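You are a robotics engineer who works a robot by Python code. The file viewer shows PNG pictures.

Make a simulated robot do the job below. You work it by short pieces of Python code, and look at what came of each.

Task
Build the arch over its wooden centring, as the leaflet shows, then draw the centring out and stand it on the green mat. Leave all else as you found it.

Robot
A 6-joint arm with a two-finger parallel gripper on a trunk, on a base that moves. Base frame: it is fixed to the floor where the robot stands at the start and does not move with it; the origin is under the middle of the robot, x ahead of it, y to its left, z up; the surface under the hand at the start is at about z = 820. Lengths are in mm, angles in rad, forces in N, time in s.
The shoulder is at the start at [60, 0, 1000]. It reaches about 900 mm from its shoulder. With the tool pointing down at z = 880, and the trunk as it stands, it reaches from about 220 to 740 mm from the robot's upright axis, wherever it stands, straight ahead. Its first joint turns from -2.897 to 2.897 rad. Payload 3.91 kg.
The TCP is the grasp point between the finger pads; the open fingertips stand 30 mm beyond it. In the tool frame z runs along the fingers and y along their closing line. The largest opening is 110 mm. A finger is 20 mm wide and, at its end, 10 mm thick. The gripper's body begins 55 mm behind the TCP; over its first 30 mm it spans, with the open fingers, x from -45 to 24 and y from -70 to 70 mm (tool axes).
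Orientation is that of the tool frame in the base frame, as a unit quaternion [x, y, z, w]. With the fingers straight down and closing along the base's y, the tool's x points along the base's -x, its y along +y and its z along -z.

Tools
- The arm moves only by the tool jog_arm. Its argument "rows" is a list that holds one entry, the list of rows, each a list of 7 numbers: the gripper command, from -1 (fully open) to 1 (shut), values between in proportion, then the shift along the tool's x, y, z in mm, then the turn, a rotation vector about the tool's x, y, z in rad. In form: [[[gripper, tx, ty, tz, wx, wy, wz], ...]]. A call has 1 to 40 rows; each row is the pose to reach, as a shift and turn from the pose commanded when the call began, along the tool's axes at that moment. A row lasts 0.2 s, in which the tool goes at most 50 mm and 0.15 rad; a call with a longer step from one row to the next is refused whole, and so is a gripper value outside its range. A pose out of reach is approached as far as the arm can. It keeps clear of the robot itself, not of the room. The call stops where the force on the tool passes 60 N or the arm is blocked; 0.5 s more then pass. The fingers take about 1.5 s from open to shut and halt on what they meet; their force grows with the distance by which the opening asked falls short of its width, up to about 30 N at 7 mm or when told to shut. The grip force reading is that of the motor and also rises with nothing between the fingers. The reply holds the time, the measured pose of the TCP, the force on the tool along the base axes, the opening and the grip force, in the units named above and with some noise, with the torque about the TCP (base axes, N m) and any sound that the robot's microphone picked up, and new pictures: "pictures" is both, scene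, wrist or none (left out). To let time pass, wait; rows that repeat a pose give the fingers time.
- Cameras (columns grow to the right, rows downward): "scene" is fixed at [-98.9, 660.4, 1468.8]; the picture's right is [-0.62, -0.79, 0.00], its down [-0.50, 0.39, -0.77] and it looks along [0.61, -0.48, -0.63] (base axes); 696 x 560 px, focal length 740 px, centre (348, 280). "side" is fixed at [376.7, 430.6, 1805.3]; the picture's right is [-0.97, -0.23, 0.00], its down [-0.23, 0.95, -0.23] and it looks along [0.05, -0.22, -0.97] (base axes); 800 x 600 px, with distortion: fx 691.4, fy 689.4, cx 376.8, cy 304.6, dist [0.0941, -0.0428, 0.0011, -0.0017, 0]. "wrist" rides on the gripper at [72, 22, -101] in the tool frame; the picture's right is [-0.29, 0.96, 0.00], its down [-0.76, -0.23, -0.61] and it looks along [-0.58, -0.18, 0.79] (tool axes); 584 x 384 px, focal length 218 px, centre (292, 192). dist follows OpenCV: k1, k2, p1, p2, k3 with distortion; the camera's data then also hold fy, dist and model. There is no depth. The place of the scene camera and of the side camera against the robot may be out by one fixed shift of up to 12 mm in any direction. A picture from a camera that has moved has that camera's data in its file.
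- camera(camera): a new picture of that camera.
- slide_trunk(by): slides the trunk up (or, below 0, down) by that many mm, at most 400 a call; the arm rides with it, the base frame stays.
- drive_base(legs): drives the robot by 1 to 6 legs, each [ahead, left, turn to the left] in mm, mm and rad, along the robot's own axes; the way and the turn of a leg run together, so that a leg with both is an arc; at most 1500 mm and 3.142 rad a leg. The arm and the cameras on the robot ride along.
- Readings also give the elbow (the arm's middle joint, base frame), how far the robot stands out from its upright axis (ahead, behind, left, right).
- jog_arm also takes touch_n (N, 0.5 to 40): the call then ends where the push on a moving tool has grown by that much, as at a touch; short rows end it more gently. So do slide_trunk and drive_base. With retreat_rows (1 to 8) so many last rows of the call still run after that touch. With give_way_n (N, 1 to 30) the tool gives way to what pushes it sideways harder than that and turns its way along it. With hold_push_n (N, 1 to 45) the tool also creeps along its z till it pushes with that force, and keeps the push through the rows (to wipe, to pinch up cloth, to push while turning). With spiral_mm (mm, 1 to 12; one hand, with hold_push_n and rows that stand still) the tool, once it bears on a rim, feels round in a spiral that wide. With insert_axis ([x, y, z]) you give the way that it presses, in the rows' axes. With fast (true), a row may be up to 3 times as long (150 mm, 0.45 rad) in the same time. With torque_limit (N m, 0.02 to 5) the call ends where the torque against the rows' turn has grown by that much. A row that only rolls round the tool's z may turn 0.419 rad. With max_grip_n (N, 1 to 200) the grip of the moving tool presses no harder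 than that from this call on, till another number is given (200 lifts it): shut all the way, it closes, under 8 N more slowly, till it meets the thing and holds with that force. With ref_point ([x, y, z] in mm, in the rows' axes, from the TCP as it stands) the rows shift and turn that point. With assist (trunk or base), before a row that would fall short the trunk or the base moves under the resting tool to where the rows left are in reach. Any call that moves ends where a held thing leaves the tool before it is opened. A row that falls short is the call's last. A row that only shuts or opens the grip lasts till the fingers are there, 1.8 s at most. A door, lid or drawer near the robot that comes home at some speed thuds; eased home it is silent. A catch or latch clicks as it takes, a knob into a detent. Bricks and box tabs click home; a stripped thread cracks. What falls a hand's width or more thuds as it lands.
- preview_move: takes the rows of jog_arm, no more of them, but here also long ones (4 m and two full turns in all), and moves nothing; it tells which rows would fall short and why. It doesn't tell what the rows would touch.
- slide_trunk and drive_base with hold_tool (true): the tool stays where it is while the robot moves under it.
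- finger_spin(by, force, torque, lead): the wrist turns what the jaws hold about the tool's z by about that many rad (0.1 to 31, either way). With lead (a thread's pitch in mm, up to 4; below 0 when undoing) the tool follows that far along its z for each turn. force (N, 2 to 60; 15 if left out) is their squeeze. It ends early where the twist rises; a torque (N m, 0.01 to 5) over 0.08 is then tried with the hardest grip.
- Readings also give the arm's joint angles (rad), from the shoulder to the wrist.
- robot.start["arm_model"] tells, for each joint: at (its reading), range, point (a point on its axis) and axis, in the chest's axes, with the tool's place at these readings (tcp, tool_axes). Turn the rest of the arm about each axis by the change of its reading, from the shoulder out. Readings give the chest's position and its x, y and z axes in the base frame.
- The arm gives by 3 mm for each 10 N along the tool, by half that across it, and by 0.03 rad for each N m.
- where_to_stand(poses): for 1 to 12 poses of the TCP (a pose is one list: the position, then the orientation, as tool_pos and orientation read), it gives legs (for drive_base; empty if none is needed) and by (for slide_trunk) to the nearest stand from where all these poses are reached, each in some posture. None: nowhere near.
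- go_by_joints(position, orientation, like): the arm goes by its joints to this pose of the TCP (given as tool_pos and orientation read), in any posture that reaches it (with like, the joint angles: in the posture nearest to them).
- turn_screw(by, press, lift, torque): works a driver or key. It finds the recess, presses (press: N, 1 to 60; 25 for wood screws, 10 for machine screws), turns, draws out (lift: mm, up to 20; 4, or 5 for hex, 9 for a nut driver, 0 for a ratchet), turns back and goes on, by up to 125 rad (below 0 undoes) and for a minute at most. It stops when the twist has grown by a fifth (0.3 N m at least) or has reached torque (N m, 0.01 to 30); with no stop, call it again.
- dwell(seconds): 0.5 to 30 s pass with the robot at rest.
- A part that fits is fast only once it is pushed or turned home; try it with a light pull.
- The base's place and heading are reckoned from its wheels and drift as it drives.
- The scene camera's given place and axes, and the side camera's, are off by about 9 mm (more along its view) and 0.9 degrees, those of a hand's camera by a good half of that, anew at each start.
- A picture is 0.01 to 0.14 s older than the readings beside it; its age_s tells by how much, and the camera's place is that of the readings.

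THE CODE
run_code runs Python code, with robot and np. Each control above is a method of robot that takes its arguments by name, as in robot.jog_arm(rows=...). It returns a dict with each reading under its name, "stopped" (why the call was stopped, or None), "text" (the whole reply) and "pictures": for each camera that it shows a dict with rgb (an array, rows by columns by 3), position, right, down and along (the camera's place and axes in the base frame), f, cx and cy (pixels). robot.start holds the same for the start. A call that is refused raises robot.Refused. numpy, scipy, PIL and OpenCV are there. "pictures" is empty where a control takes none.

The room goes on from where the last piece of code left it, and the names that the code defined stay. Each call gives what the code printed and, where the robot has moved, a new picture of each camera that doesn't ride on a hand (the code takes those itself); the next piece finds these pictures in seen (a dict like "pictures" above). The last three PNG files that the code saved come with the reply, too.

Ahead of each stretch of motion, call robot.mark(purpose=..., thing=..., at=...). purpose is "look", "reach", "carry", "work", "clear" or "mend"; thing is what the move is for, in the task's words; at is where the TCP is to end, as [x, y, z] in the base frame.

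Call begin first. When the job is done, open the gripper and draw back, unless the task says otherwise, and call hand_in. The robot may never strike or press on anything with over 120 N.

Request:
begin()

```text
The code runs in /workdir/runs/start0.
clock: 0.0
tool_pos: [358.5, 171.9, 1048.8]
orientation: [0.0, 1.0, 0.0, 0.001]
wrist_force: [0.4, 0.1, -0.2]
moment: [0.01, 0.02, 0.0]
finger_gap: 110.0
finger_force: 0.1
joint angles: [-0.522, 0.154, 0.0, 1.663, 0.0, 1.325, 0.522]
elbow: [81.9, 14.9, 1364.2]
trunk travel left (down, up): [-440.0, 150.0]
robot x, y, heading: [0.1, -2.4, 0.002]
stands out: [412.0, 296.0, 296.0, 296.0]
chest position: [1.0, 0.6, 999.9]
chest axes: [[1.0, 0.0, -0.0002], [0.0, 1.0, -0.0008], [0.0002, 0.0008, 1.0]]
at 0 s; pictures: scene, side
```

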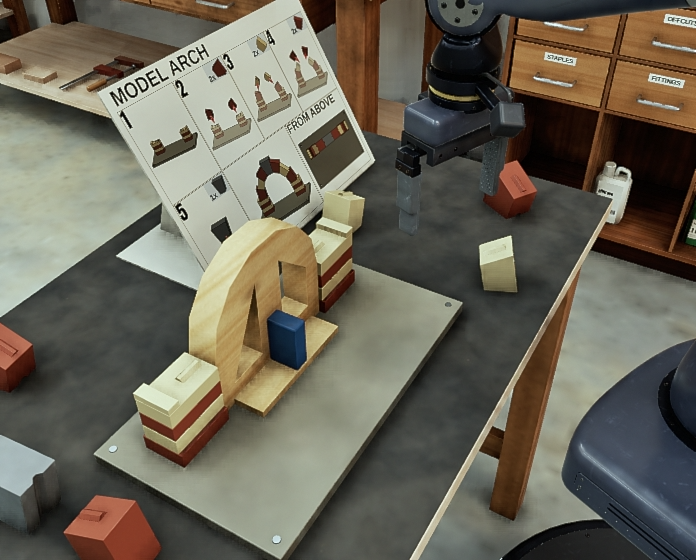

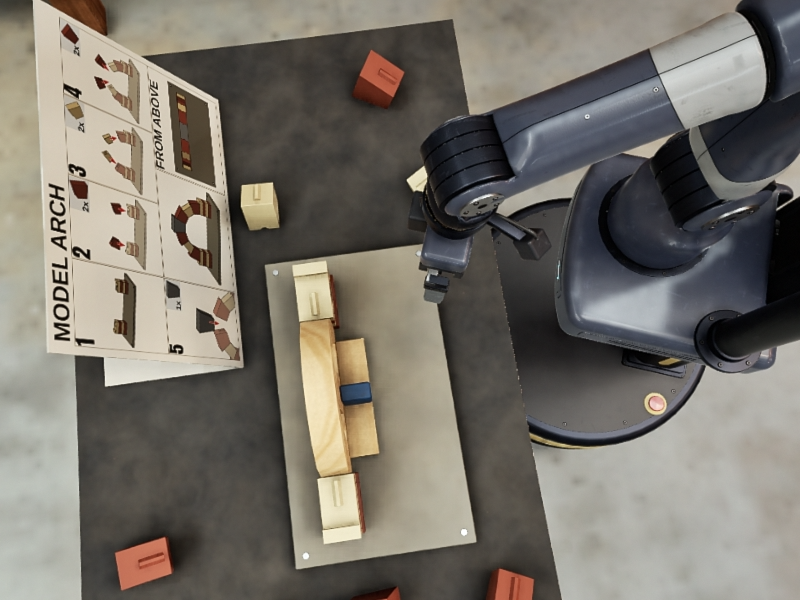

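```python
from PIL import Image
import cv2, json
print(robot.start.keys())
for k,v in robot.start.items():
    if k!='pictures': print(k, v)
P=robot.start['pictures']
for k in P: print(k, {a:b for a,b in P[k].items() if a!='rgb'})
w=robot.camera(camera='wrist')
print(w['text'])
def save(img,name,box=None,s=1):
    im=Image.fromarray(np.asarray(img).astype(np.uint8))
    if box: im=im.crop(box)
    im=im.resize((int(im.width*s),int(im.height*s)),Image.LANCZOS)
    im.save(name)
save(P['scene']['rgb'],'a.png',(90,0,390,280),4)
save(P['side']['rgb'][:,:,:],'b.png',(20,0,260,380),4)
Image.open('b.png').rotate(-90,expand=True).save('b.png')
save(w['pictures']['wrist']['rgb'],'c.png',None,2)
```

```text
dict_keys(['stopped', 'text', 'clock', 'tool_pos', 'orientation', 'wrist_force', 'moment', 'finger_gap', 'finger_force', 'joint angles', 'elbow', 'trunk travel left (down, up)', 'robot x, y, heading', 'stands out', 'chest position', 'chest axes', 'pictures', 'arm_model'])
stopped None
text clock: 0.0
tool_pos: [358.5, 171.9, 1048.8]
orientation: [0.0, 1.0, 0.0, 0.001]
wrist_force: [0.4, 0.1, -0.2]
moment: [0.01, 0.02, 0.0]
finger_gap: 110.0
finger_force: 0.1
joint angles: [-0.522, 0.154, 0.0, 1.663, 0.0, 1.325, 0.522]
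elbow: [81.9, 14.9, 1364.2]
trunk travel left (down, up): [-440.0, 150.0]
robot x, y, heading: [0.1, -2.4, 0.002]
stands out: [412.0, 296.0, 296.0, 296.0]
chest position: [1.0, 0.6, 999.9]
chest axes: [[1.0, 0.0, -0.0002], [0.0, 1.0, -0.0008], [0.0002, 0.0008, 1.0]]
clock 0.0
tool_pos [358.5, 171.9, 1048.8]
orientation [0.0, 1.0, 0.0, 0.001]
wrist_force [0.4, 0.1, -0.2]
moment [0.01, 0.02, 0.0]
finger_gap 110.0
finger_force 0.1
joint angles [-0.522, 0.154, 0.0, 1.663, 0.0, 1.325, 0.522]
elbow [81.9, 14.9, 1364.2]
trunk travel left (down, up) [-440.0, 150.0]
robot x, y, heading [0.1, -2.4, 0.002]
stands out [412.0, 296.0, 296.0, 296.0]
chest position [1.0, 0.6, 999.9]
chest axes [[1.0, 0.0, -0.0002], [0.0, 1.0, -0.0008], [0.0002, 0.0008, 1.0]]
arm_model {'at': [-0.52238, 0.15324, 0.0, 1.66347, 0.00017, 1.32488, 0.52185], 'range': [[-2.86234, 2.86234], [-1.46608, 2.05949], [0.0, 0.0], [0.03491, 2.6529], [-2.86234, 2.86234], [-2.00713, 2.00713], [-3.00197, 3.00197]], 'point': [[59.8, -0.6, -165.5], [59.8, -0.8, 0.2], [74.2, 7.5, 108.1], [82.2, 11.9, 364.5], [166.2, 60.3, 309.3], [358.3, 170.9, 253.8], [358.3, 171.0, 183.8]], 'axis': [[0.0002, 0.0008, -1.0], [-0.4989, 0.8666, 0.0005], [0.0, 0.0, 0.0], [-0.4989, 0.8666, 0.0005], [0.8406, 0.4841, -0.2429], [-0.4989, 0.8667, 0.0008], [0.0002, 0.001, -1.0]], 'slides': [False, False, False, False, False, False, False], 'tcp': [358.3, 171.1, 48.8], 'tool_axes': [[-1.0, -0.0004, -0.0002], [-0.0004, 1.0, 0.001], [0.0002, 0.001, -1.0]]}
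scene {'position': array([ -98.9,  660.4, 1468.8]), 'right': array([-0.6188, -0.7856,  0.    ]), 'down': array([-0.4972,  0.3916, -0.7742]), 'along': array([ 0.6082, -0.4791, -0.6329]), 'f': 740.2, 'cx': 348.0, 'cy': 280.0, 'age_s': 0.018}
wrist {'position': array([ 286.3,  193.8, 1149.1]), 'right': array([ 2.908e-01,  9.568e-01, -7.000e-04]), 'down': array([ 0.7596, -0.2304,  0.6081]), 'along': array([ 0.5817, -0.1774, -0.7939]), 'f': 218.2, 'cx': 292.0, 'cy': 192.0, 'age_s': 0.043}
side {'position': array([ 376.7,  430.6, 1805.3]), 'right': array([-0.9724, -0.2334,  0.    ]), 'down': array([-0.2272,  0.9465, -0.2292]), 'along': array([ 0.0535, -0.2229, -0.9734]), 'f': 691.4, 'cx': 376.8, 'cy': 304.6, 'fy': 689.4, 'dist': array([ 0.0941, -0.0428,  0.0011, -0.0017,  0.    ]), 'model': 'radial', 'age_s': 0.04}
taken
at 0 s; pictures: a.png, b.png, c.png
```

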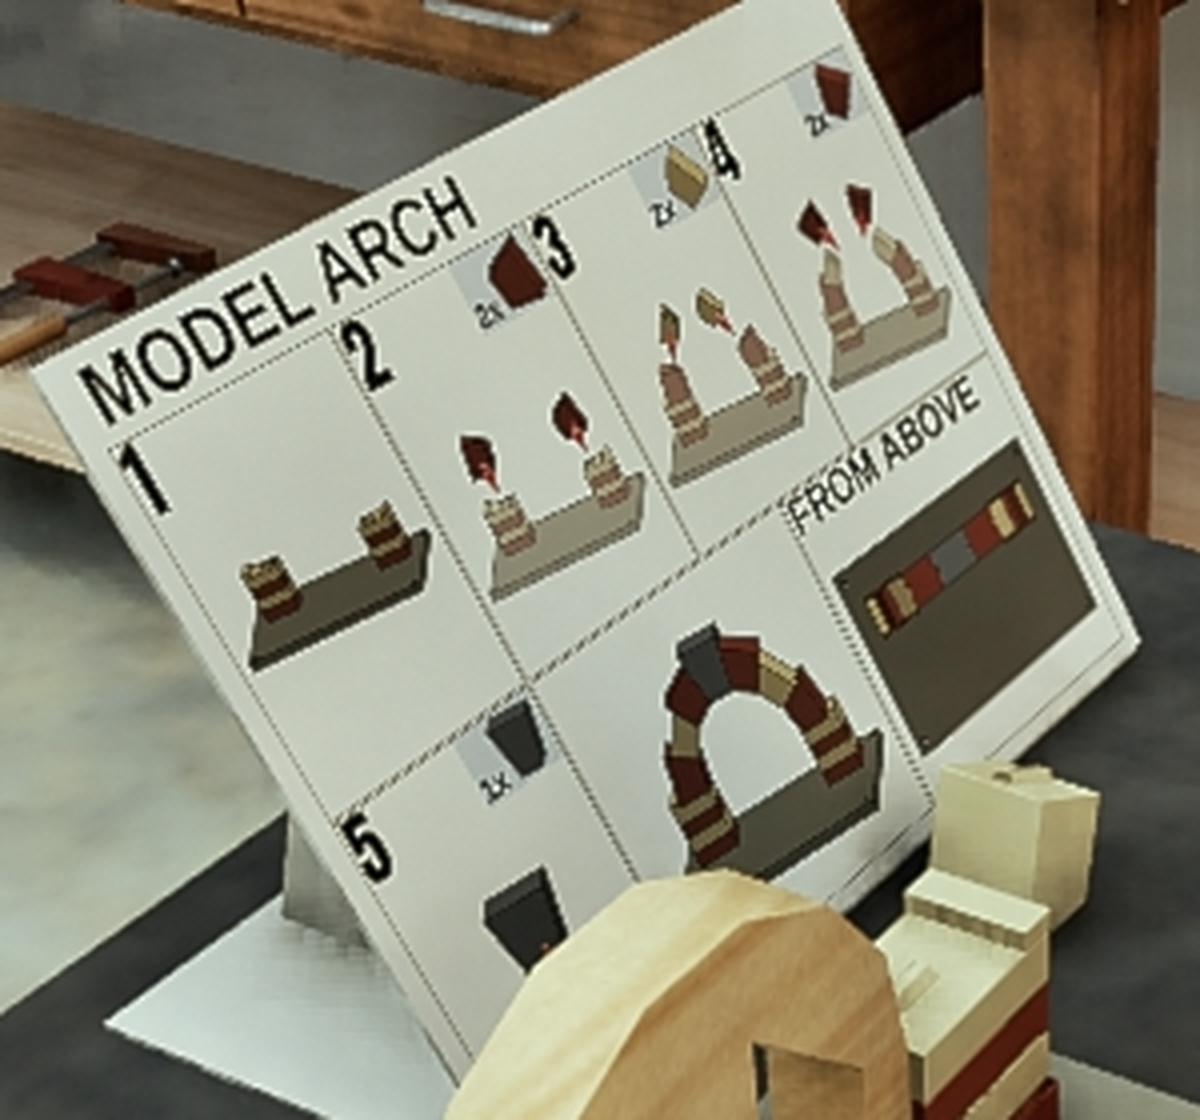

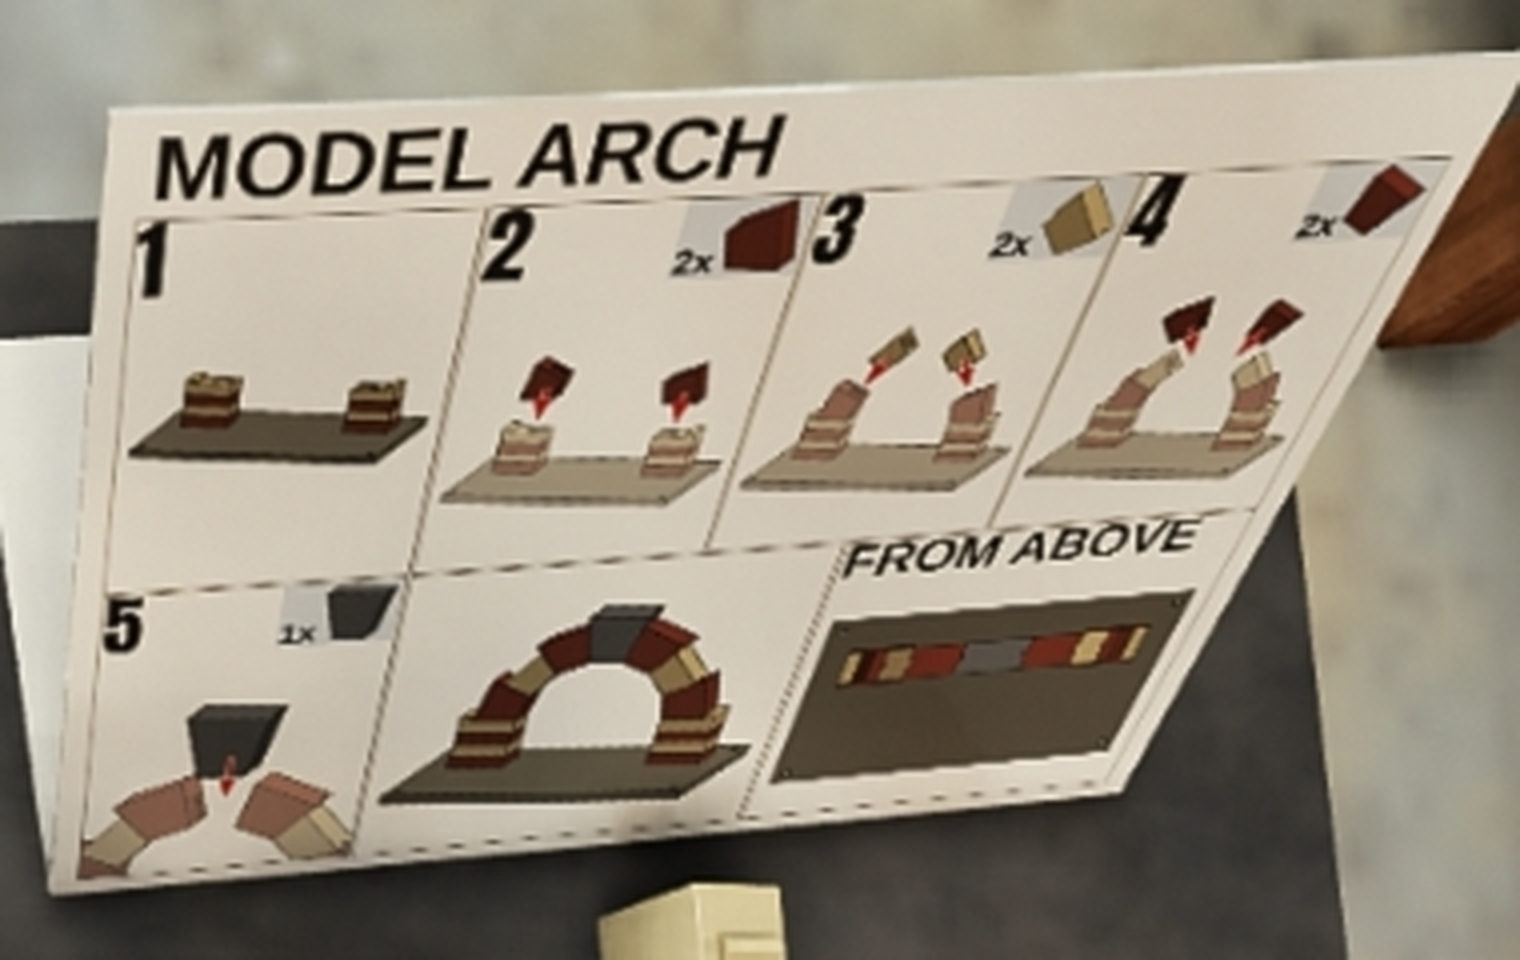

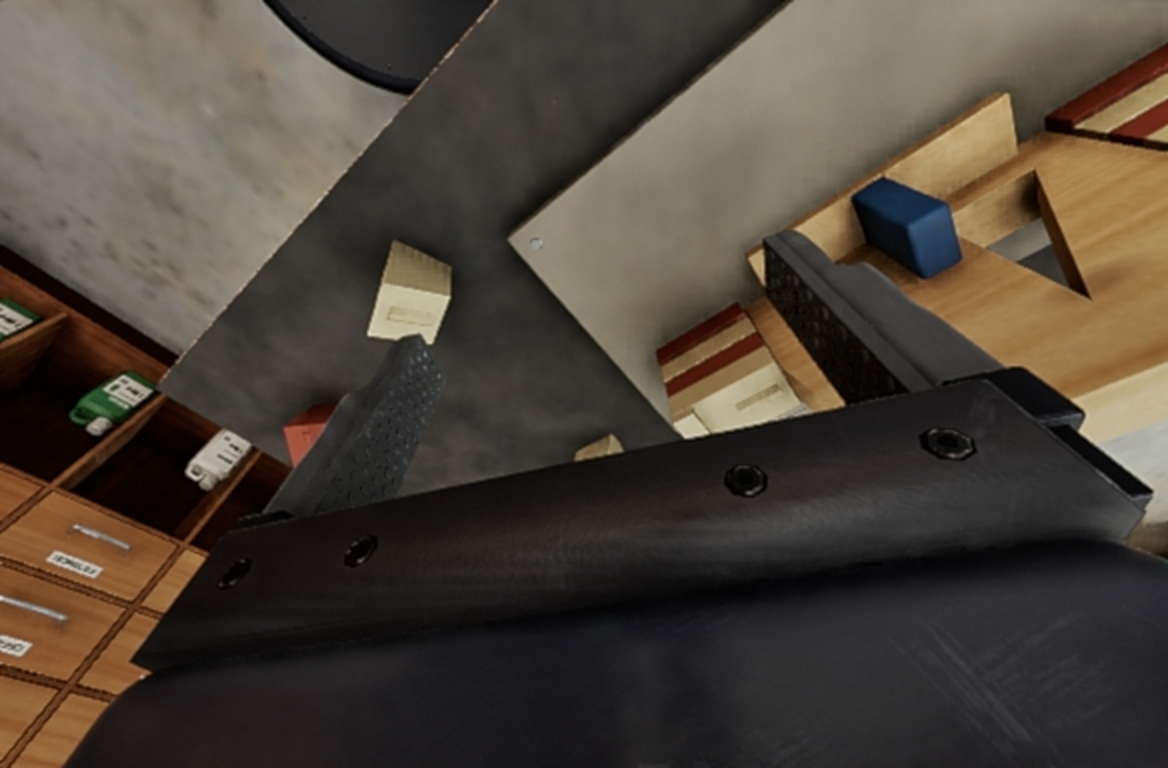

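```python
def avg(cam,n=6):
    L=[];p=None
    for i in range(n):
        p=robot.camera(camera=cam)['pictures'][cam]; L.append(p['rgb'].astype(float))
    p=dict(p); p['rgb']=np.mean(L,0); return p
S0=avg('scene');D0=avg('side');W0=avg('wrist')
save(S0['rgb'],'a.png',None,2.4)
save(D0['rgb'],'b.png',None,2.2)
save(S0['rgb'],'c.png',(100,180,400,480),5)
```

```text
at 0 s; pictures: a.png, b.png, c.png
```

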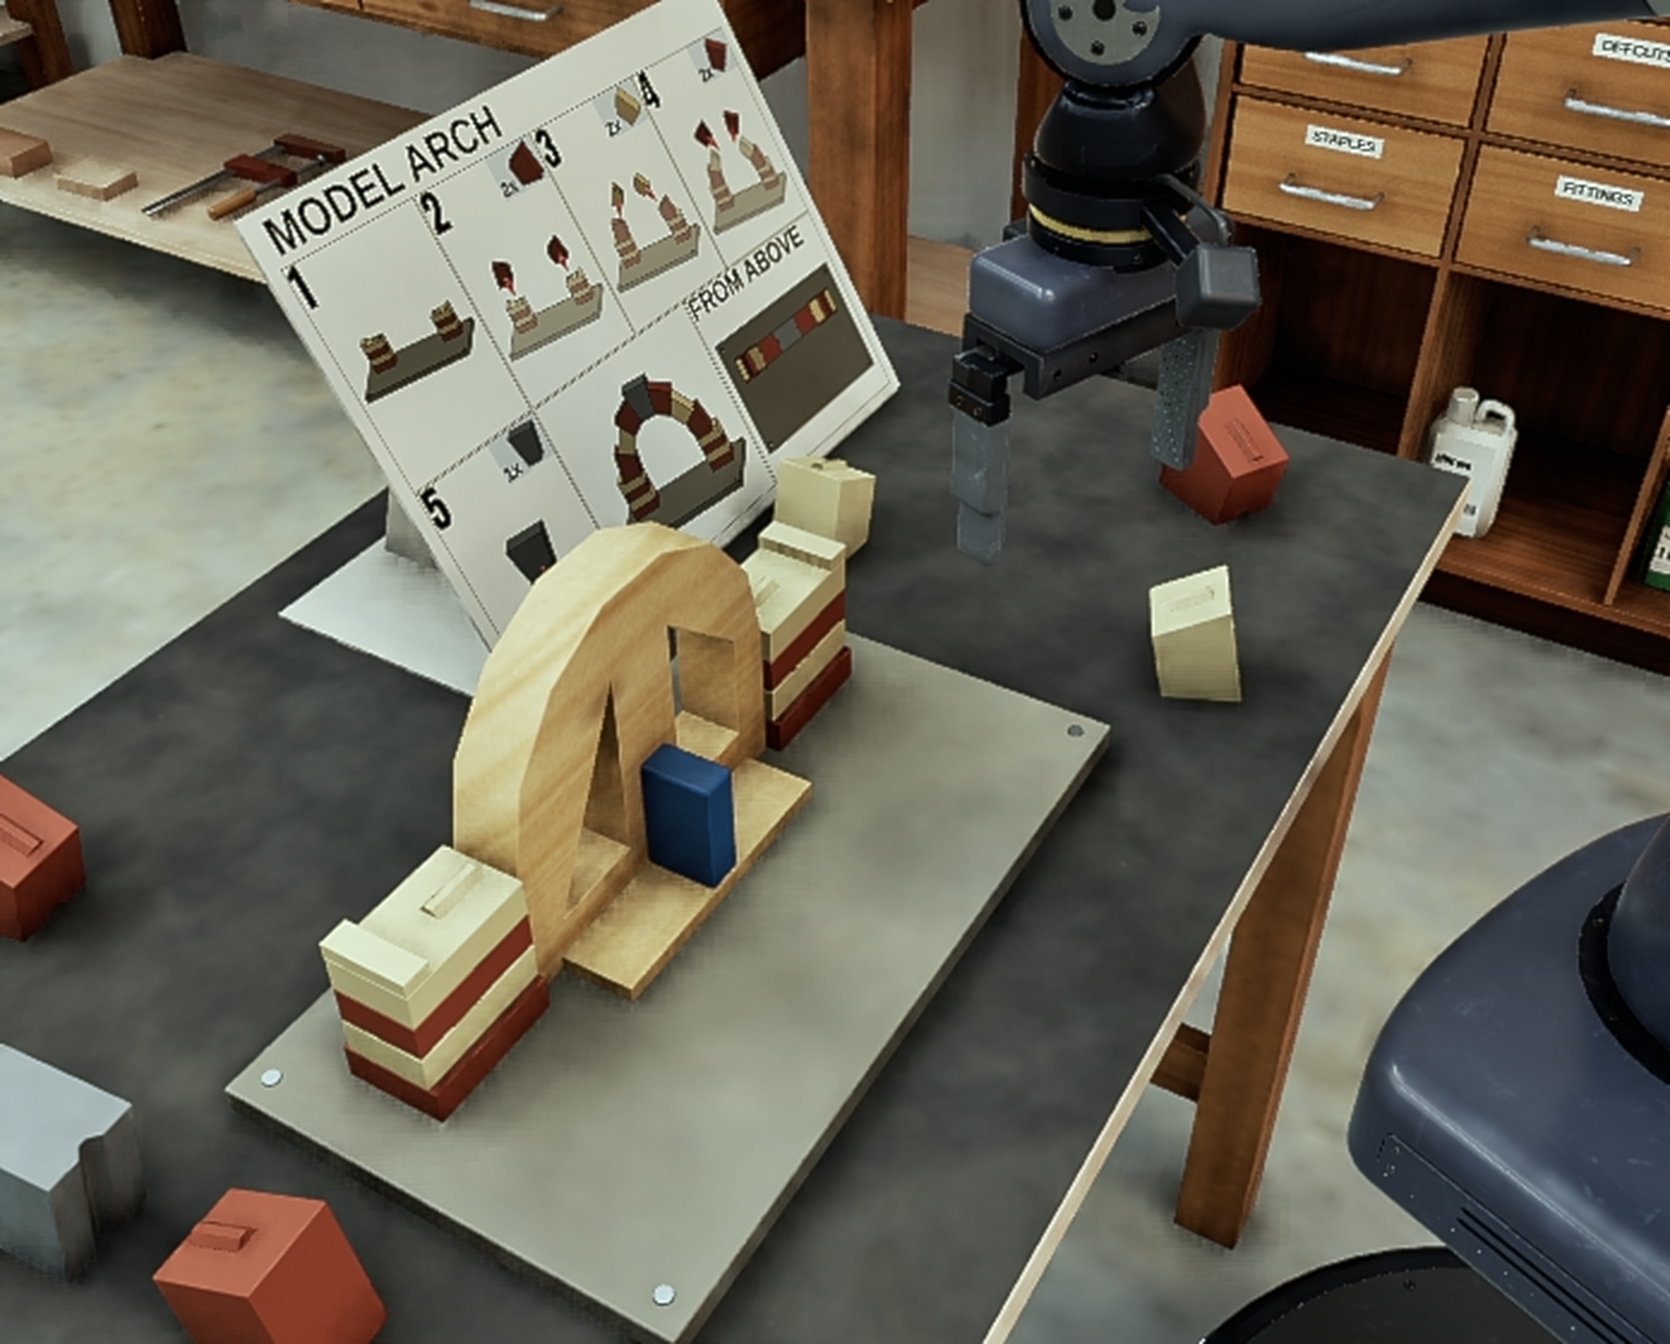

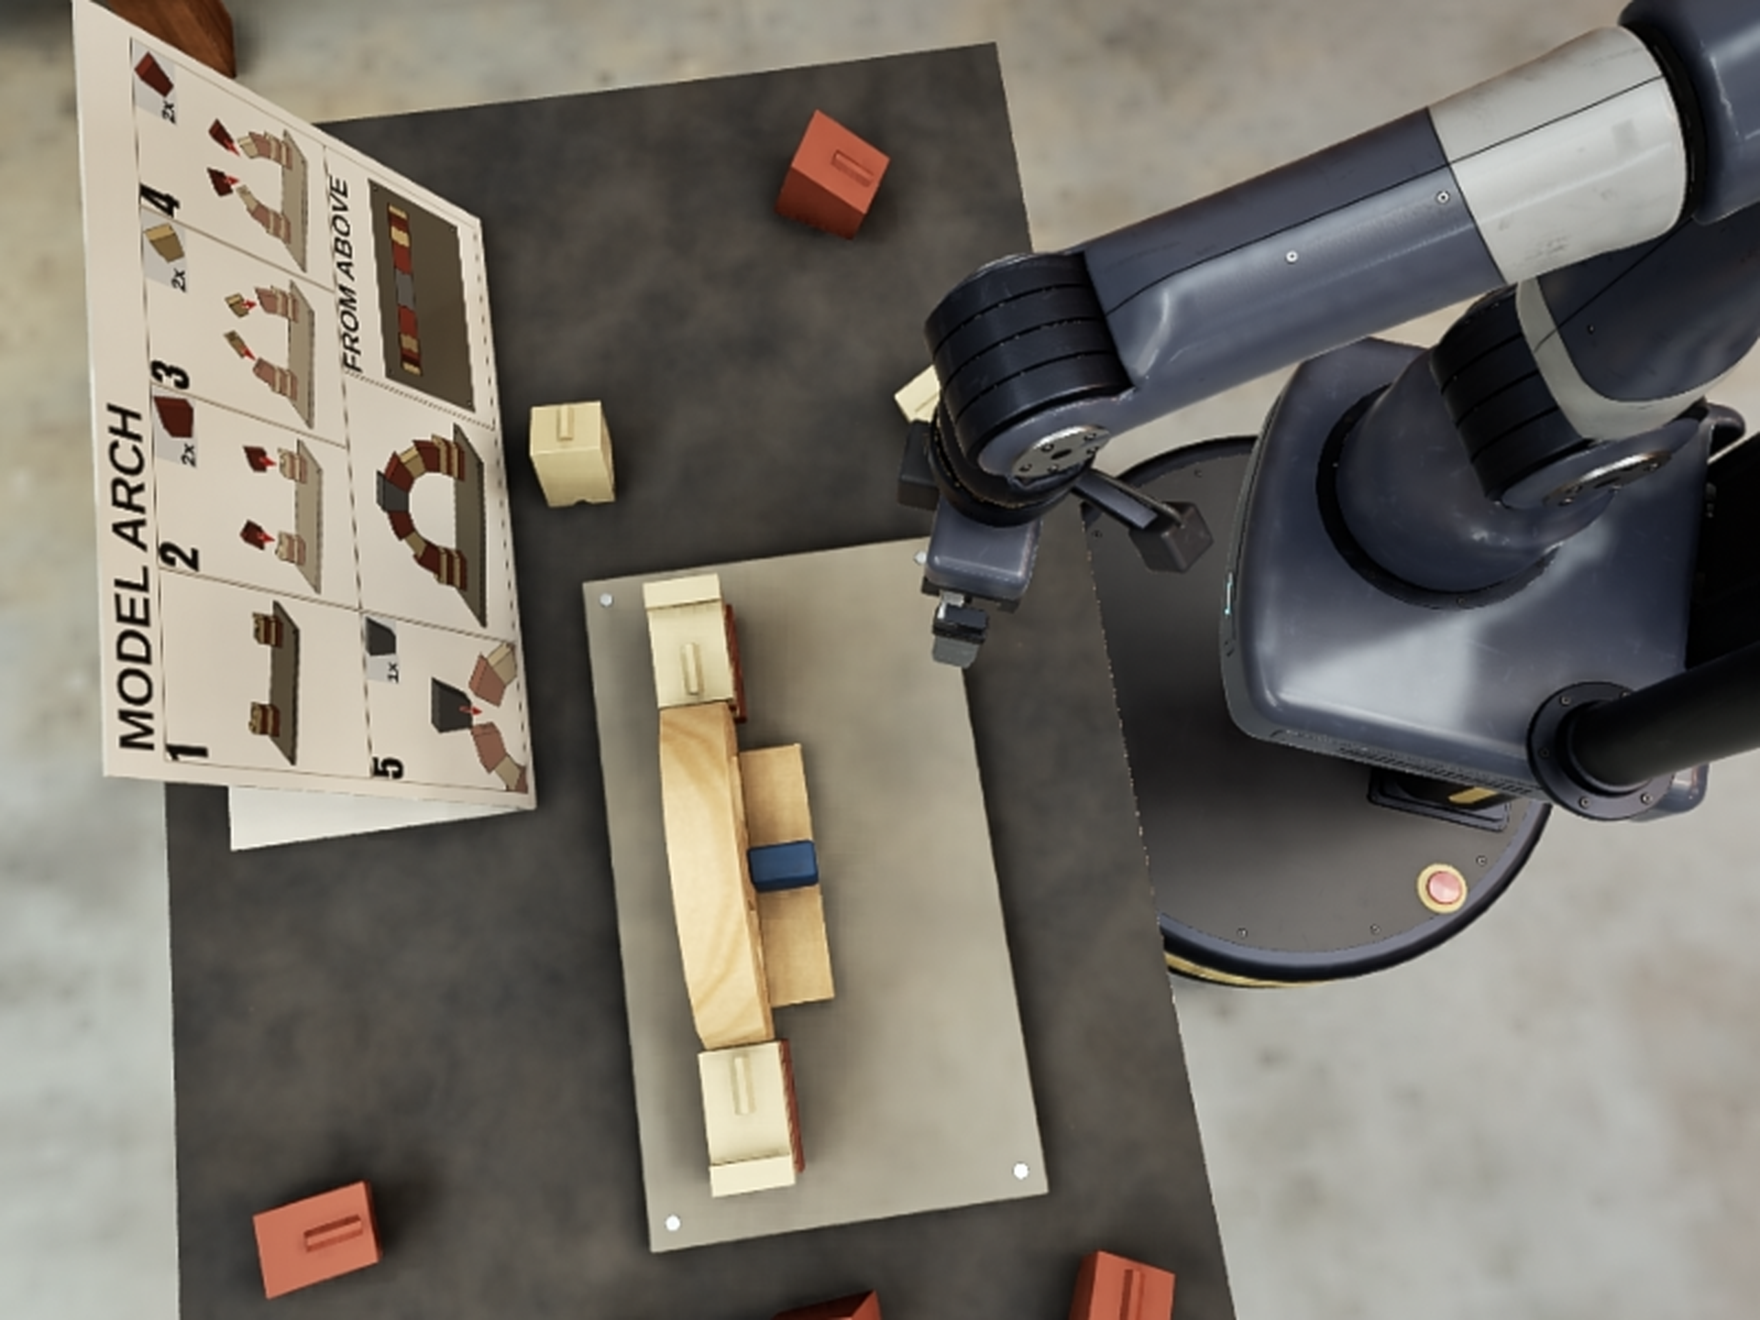

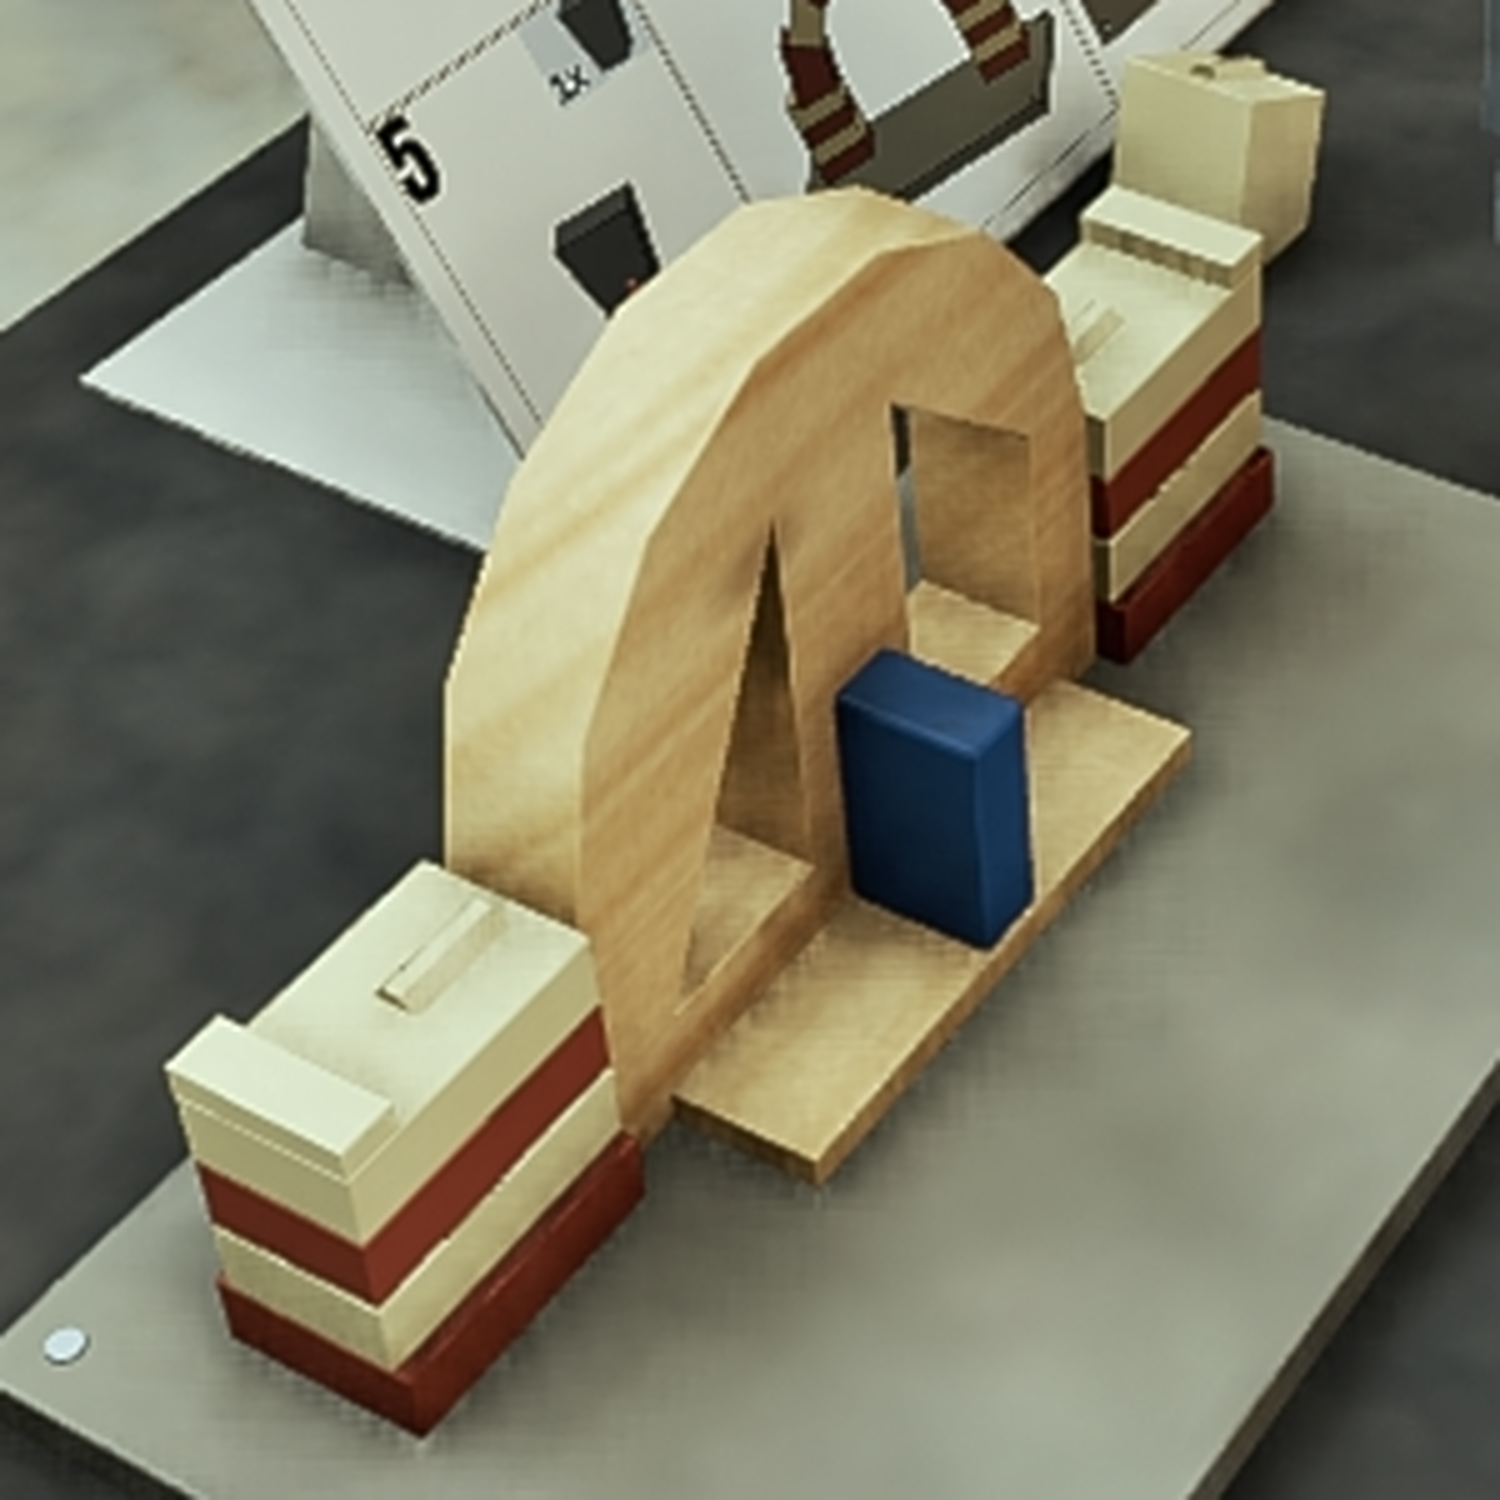

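```python
from scipy.spatial.transform import Rotation as Rot
from scipy.optimize import least_squares
np.set_printoptions(precision=2,suppress=True,linewidth=160)
def camR(p): 
    R=np.array([p['right'],p['down'],p['along']],float)
    u,s,vt=np.linalg.svd(R); return u@vt
def K(p): return np.array([[p['f'],0,p['cx']],[0,p.get('fy',p['f']),p['cy']],[0,0,1]],float)
def dist(p): return np.array(p.get('dist',np.zeros(5)),float)
def proj(p,X):
    X=np.atleast_2d(np.array(X,float)); R=camR(p)
    Y=(X-p['position'])@R.T
    uv,_=cv2.projectPoints(Y.reshape(-1,1,3),np.zeros(3),np.zeros(3),K(p),dist(p))
    return uv.reshape(-1,2)
def ray(p,uv):
    n=cv2.undistortPoints(np.array(uv,float).reshape(1,1,2),K(p),dist(p)).ravel()
    d=camR(p).T@np.array([n[0],n[1],1]); return d/np.linalg.norm(d)
def onz(p,uv,z):
    d=ray(p,uv); o=np.array(p['position']); return o+d*(z-o[2])/d[2]
def tri(obs):
    A=np.zeros((3,3));b=np.zeros(3)
    for p,uv in obs:
        d=ray(p,uv);M=np.eye(3)-np.outer(d,d);A+=M;b+=M@p['position']
    X=np.linalg.solve(A,b)
    return X,[np.round(proj(p,X)[0]-uv,1).tolist() for p,uv in obs]
from PIL import ImageDraw
def crop(p,box,s,grid=10,gain=1.0):
    img=p['rgb'] if isinstance(p,dict) else p
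    im=Image.fromarray(np.clip(np.asarray(img)*gain,0,255).astype(np.uint8)).crop(box)
    im=im.resize((int(im.width*s),int(im.height*s)),Image.BICUBIC)
    d=ImageDraw.Draw(im)
    if grid:
        for x in range((box[0]//grid+1)*grid,box[2],grid):
            X=(x-box[0])*s; d.line([X,0,X,8],fill=(0,255,255)); d.text((X+2,8),str(x),fill=(0,255,255))
        for y in range((box[1]//grid+1)*grid,box[3],grid):
            Y=(y-box[1])*s; d.line([0,Y,8,Y],fill=(0,255,255)); d.text((10,Y-4),str(y),fill=(0,255,255))
    return im
# screws etc. (continuous pixel coordinates)
pts={'scr_far_left':((271.5/2.4,1077/2.4),(672.5/2.2,1223/2.2)),
'scr_near_left':((664/2.4,1294/2.4),(1020.5/2.2,1170.5/2.2)),
'scr_near_right':((1075/2.4,731/2.4),(920/2.2,557/2.2)),
'c_far_left':((226/2.4,1088/2.4),(651/2.2,1252/2.2)),
'c_near_left':((680/2.4,1343/2.4),(1047/2.2,1192/2.2)),
'tablecorner':((1469/2.4,477/2.4),(995/2.2,43/2.2)),
'pierL_outfar':((319/2.4,944/2.4),(713/2.2,1196/2.2)),
'pierL_outnear':((405/2.4,987/2.4),(795/2.2,1184/2.2)),
'pierL_infar':((446/2.4,846/2.4),(698/2.2,1052/2.2)),
'pierL_innear':((523/2.4,882/2.4),(779/2.2,1040/2.2)),
'pierR_outfar':((777/2.4,521/2.4),(643/2.2,585/2.2)),
'pierR_outnear':((846/2.4,545/2.4),(718/2.2,575/2.2)),
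'leafletTL':((236/2.4,222/2.4),(104/2.2,775/2.2)),
'leafletBR':((900/2.4,384/2.4),(480/2.2,218/2.2)),
'foot':((279/2.4,614/2.4),(232/2.2,850/2.2)),
}
for k,(a,b) in pts.items(): print(k,*tri([(S0,a),(D0,b)]))
for nm,uv in {'redA':(835,165),'creamA':(568,425),'creamB':(925,395),'redB':(315,1235),'redC':(840,1315),'redD':(1125,1300)}.items():
    print(nm,onz(D0,np.array(uv)/2.2,860))
print(onz(S0,(10,470),880))
print(onz(W0,(536/2,243/2),832))
```

```text
scr_far_left [439.27 555.32 841.06] [[-4.4, 0.6], [2.0, -3.0]]
scr_near_left [244.69 479.35 842.8 ] [[-4.0, 0.7], [1.8, -2.3]]
scr_near_right [387.26 117.61 840.26] [[-2.4, 0.5], [1.6, -1.5]]
c_far_left [447.44 573.41 839.55] [[-4.7, 0.6], [2.2, -3.3]]
c_near_left [225.92 486.41 839.74] [[-5.5, 1.0], [2.4, -3.1]]
tablecorner [ 420.93 -278.29  825.38] [[-1.8, 0.5], [1.4, -1.2]]
pierL_outfar [415.94 526.25 927.3 ] [[-4.1, 0.5], [1.9, -2.8]]
pierL_outnear [373.94 509.84 927.4 ] [[-4.5, 0.6], [2.1, -3.0]]
pierL_infar [443.5  455.5  917.86] [[-4.3, 0.5], [2.3, -2.9]]
pierL_innear [401.23 439.88 919.89] [[-3.1, 0.4], [1.6, -2.0]]
pierR_outfar [543.33 200.25 927.3 ] [[-3.6, 0.6], [2.5, -2.5]]
pierR_outnear [501.59 184.78 928.08] [[-2.9, 0.5], [2.0, -2.0]]
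leafletTL [ 732.69  389.44 1085.14] [[-4.6, -0.0], [3.8, -3.9]]
leafletBR [742.13 -56.31 829.04] [[-2.0, 0.4], [1.6, -1.6]]
foot [768.67 404.41 826.36] [[-3.4, 0.2], [2.4, -2.6]]
redA [ 507.81 -134.21  860.  ]
creamA [634.99  92.16 860.  ]
creamB [410.5   15.88 860.  ]
redB [637.72 608.43 860.  ]
redC [333.59 582.03 860.  ]
redD [176.91 535.58 860.  ]
[441.39 646.35 880.  ]
[383.73 127.14 832.  ]
at 0 s; pictures: none, as the robot has not moved
```

```python
def sheet(ims,name,cols=2):
    w=max(i.width for i in ims);h=max(i.height for i in ims)
    rows=(len(ims)+cols-1)//cols
    o=Image.new('RGB',(w*cols,h*rows))
    for k,i in enumerate(ims): o.paste(i,((k%cols)*w,(k//cols)*h))
    o.save(name)
sheet([crop(S0,(470,150,550,230),8),crop(S0,(460,225,540,305),8),crop(S0,(300,175,380,255),8),crop(S0,(0,315,80,395),8)],'a.png')
sheet([crop(D0,(340,40,420,120),8),crop(D0,(220,165,300,245),8),crop(D0,(105,520,185,600),8),crop(D0,(470,520,550,600),8)],'b.png')
crop(S0,(0,420,180,560),8).save('c.png')
```

```text
at 0 s; pictures: a.png, b.png, c.png
```

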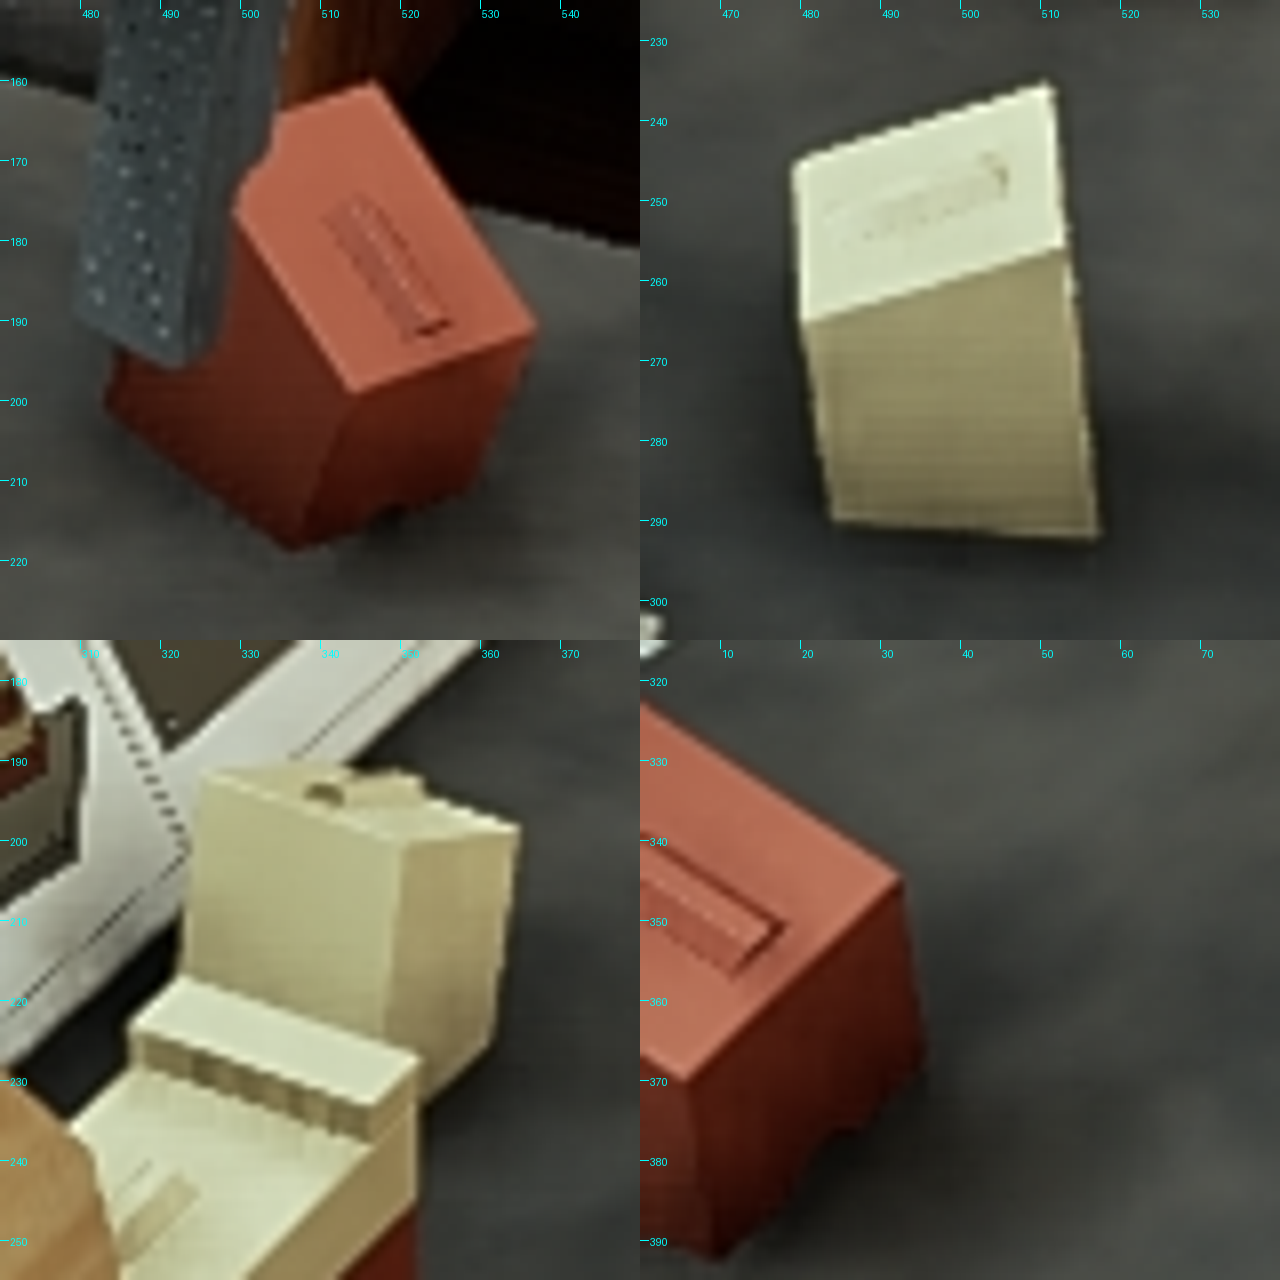

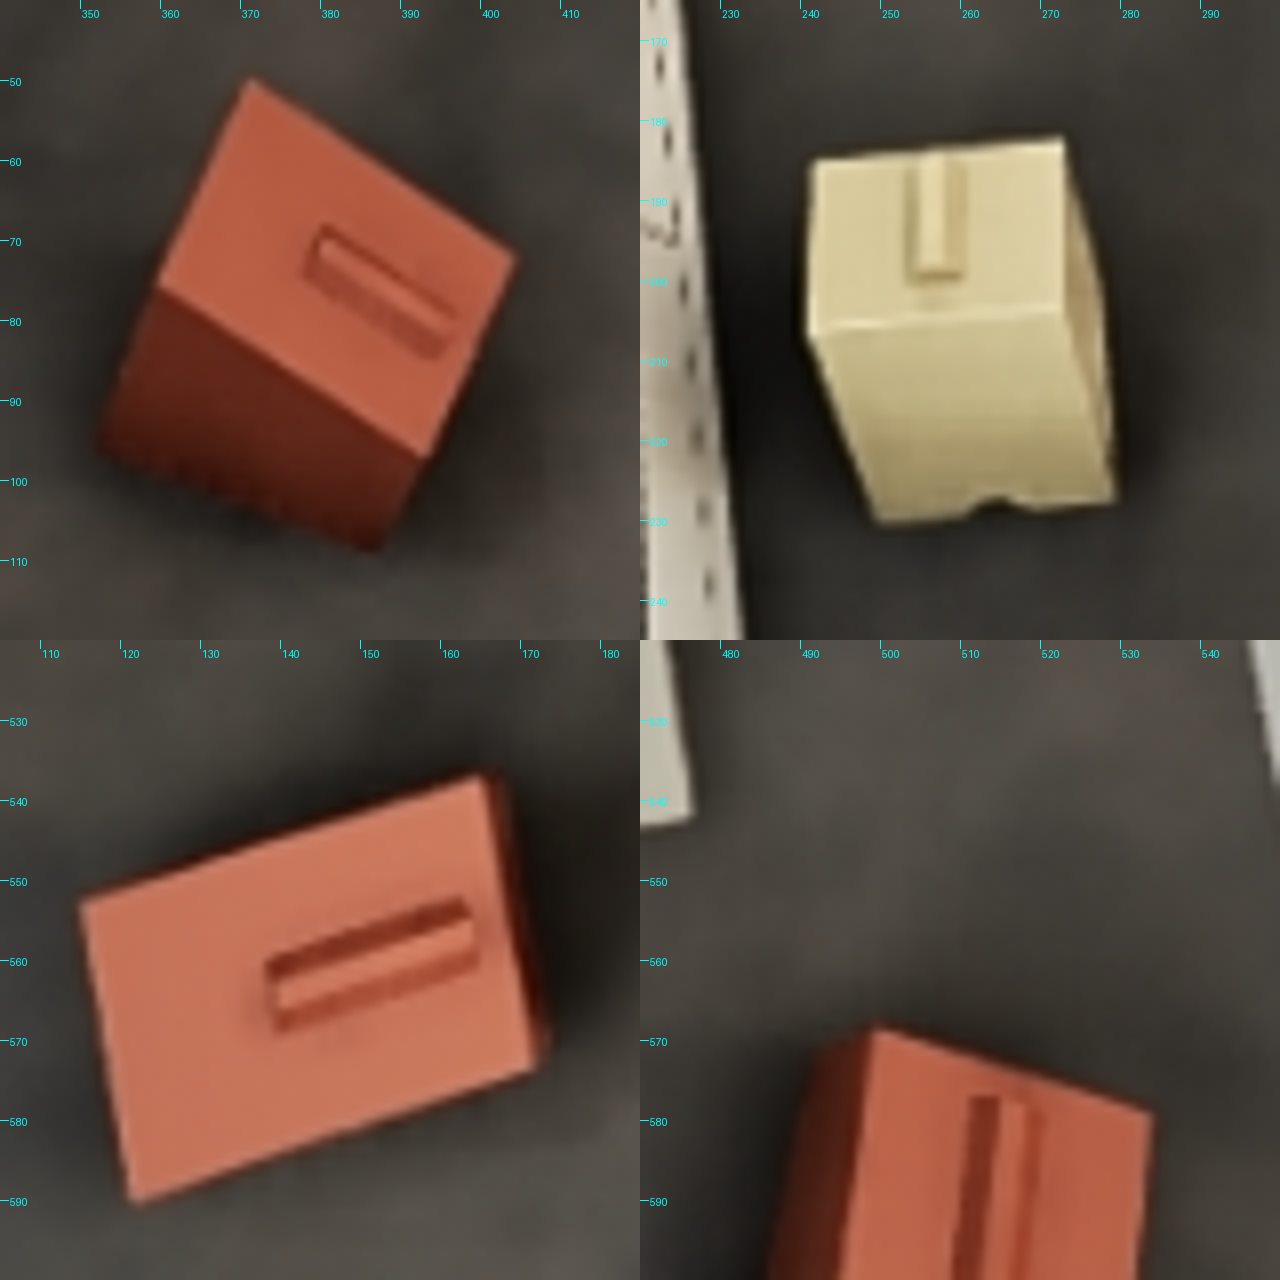

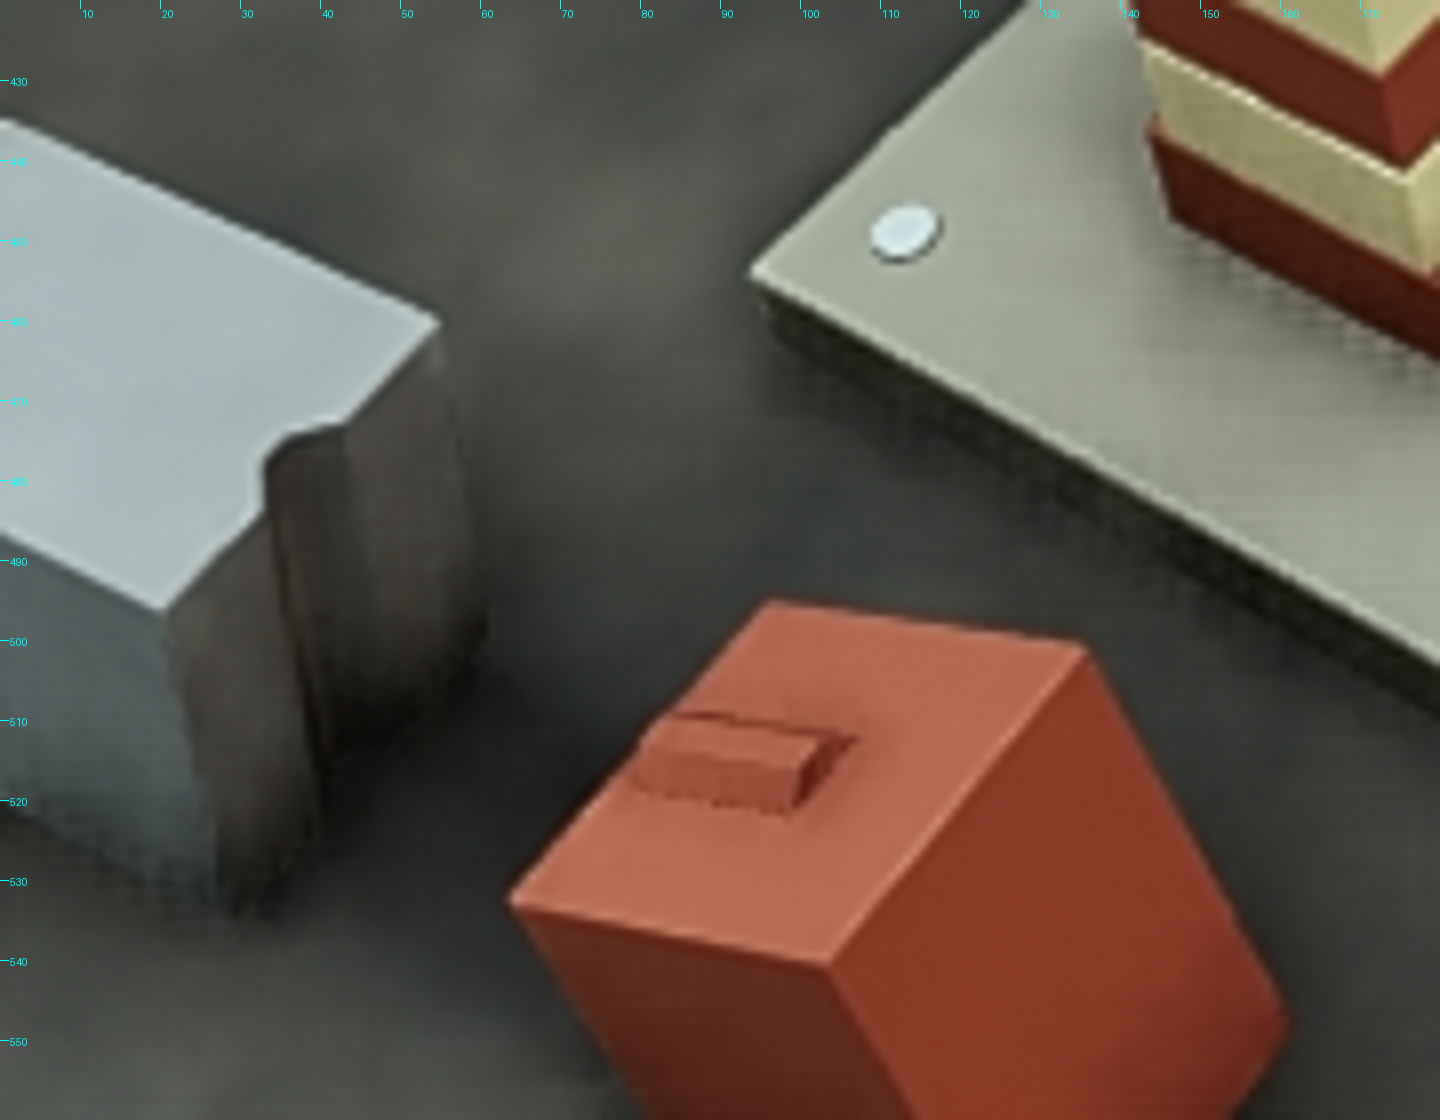

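```python
crop(D0,(255,240,415,420),8).save('a.png')
crop(D0,(280,400,490,580),7).save('b.png')
crop(W0,(170,0,584,250),4,grid=20,gain=1.2).save('c.png')
```

```text
at 0 s; pictures: a.png, b.png, c.png
```

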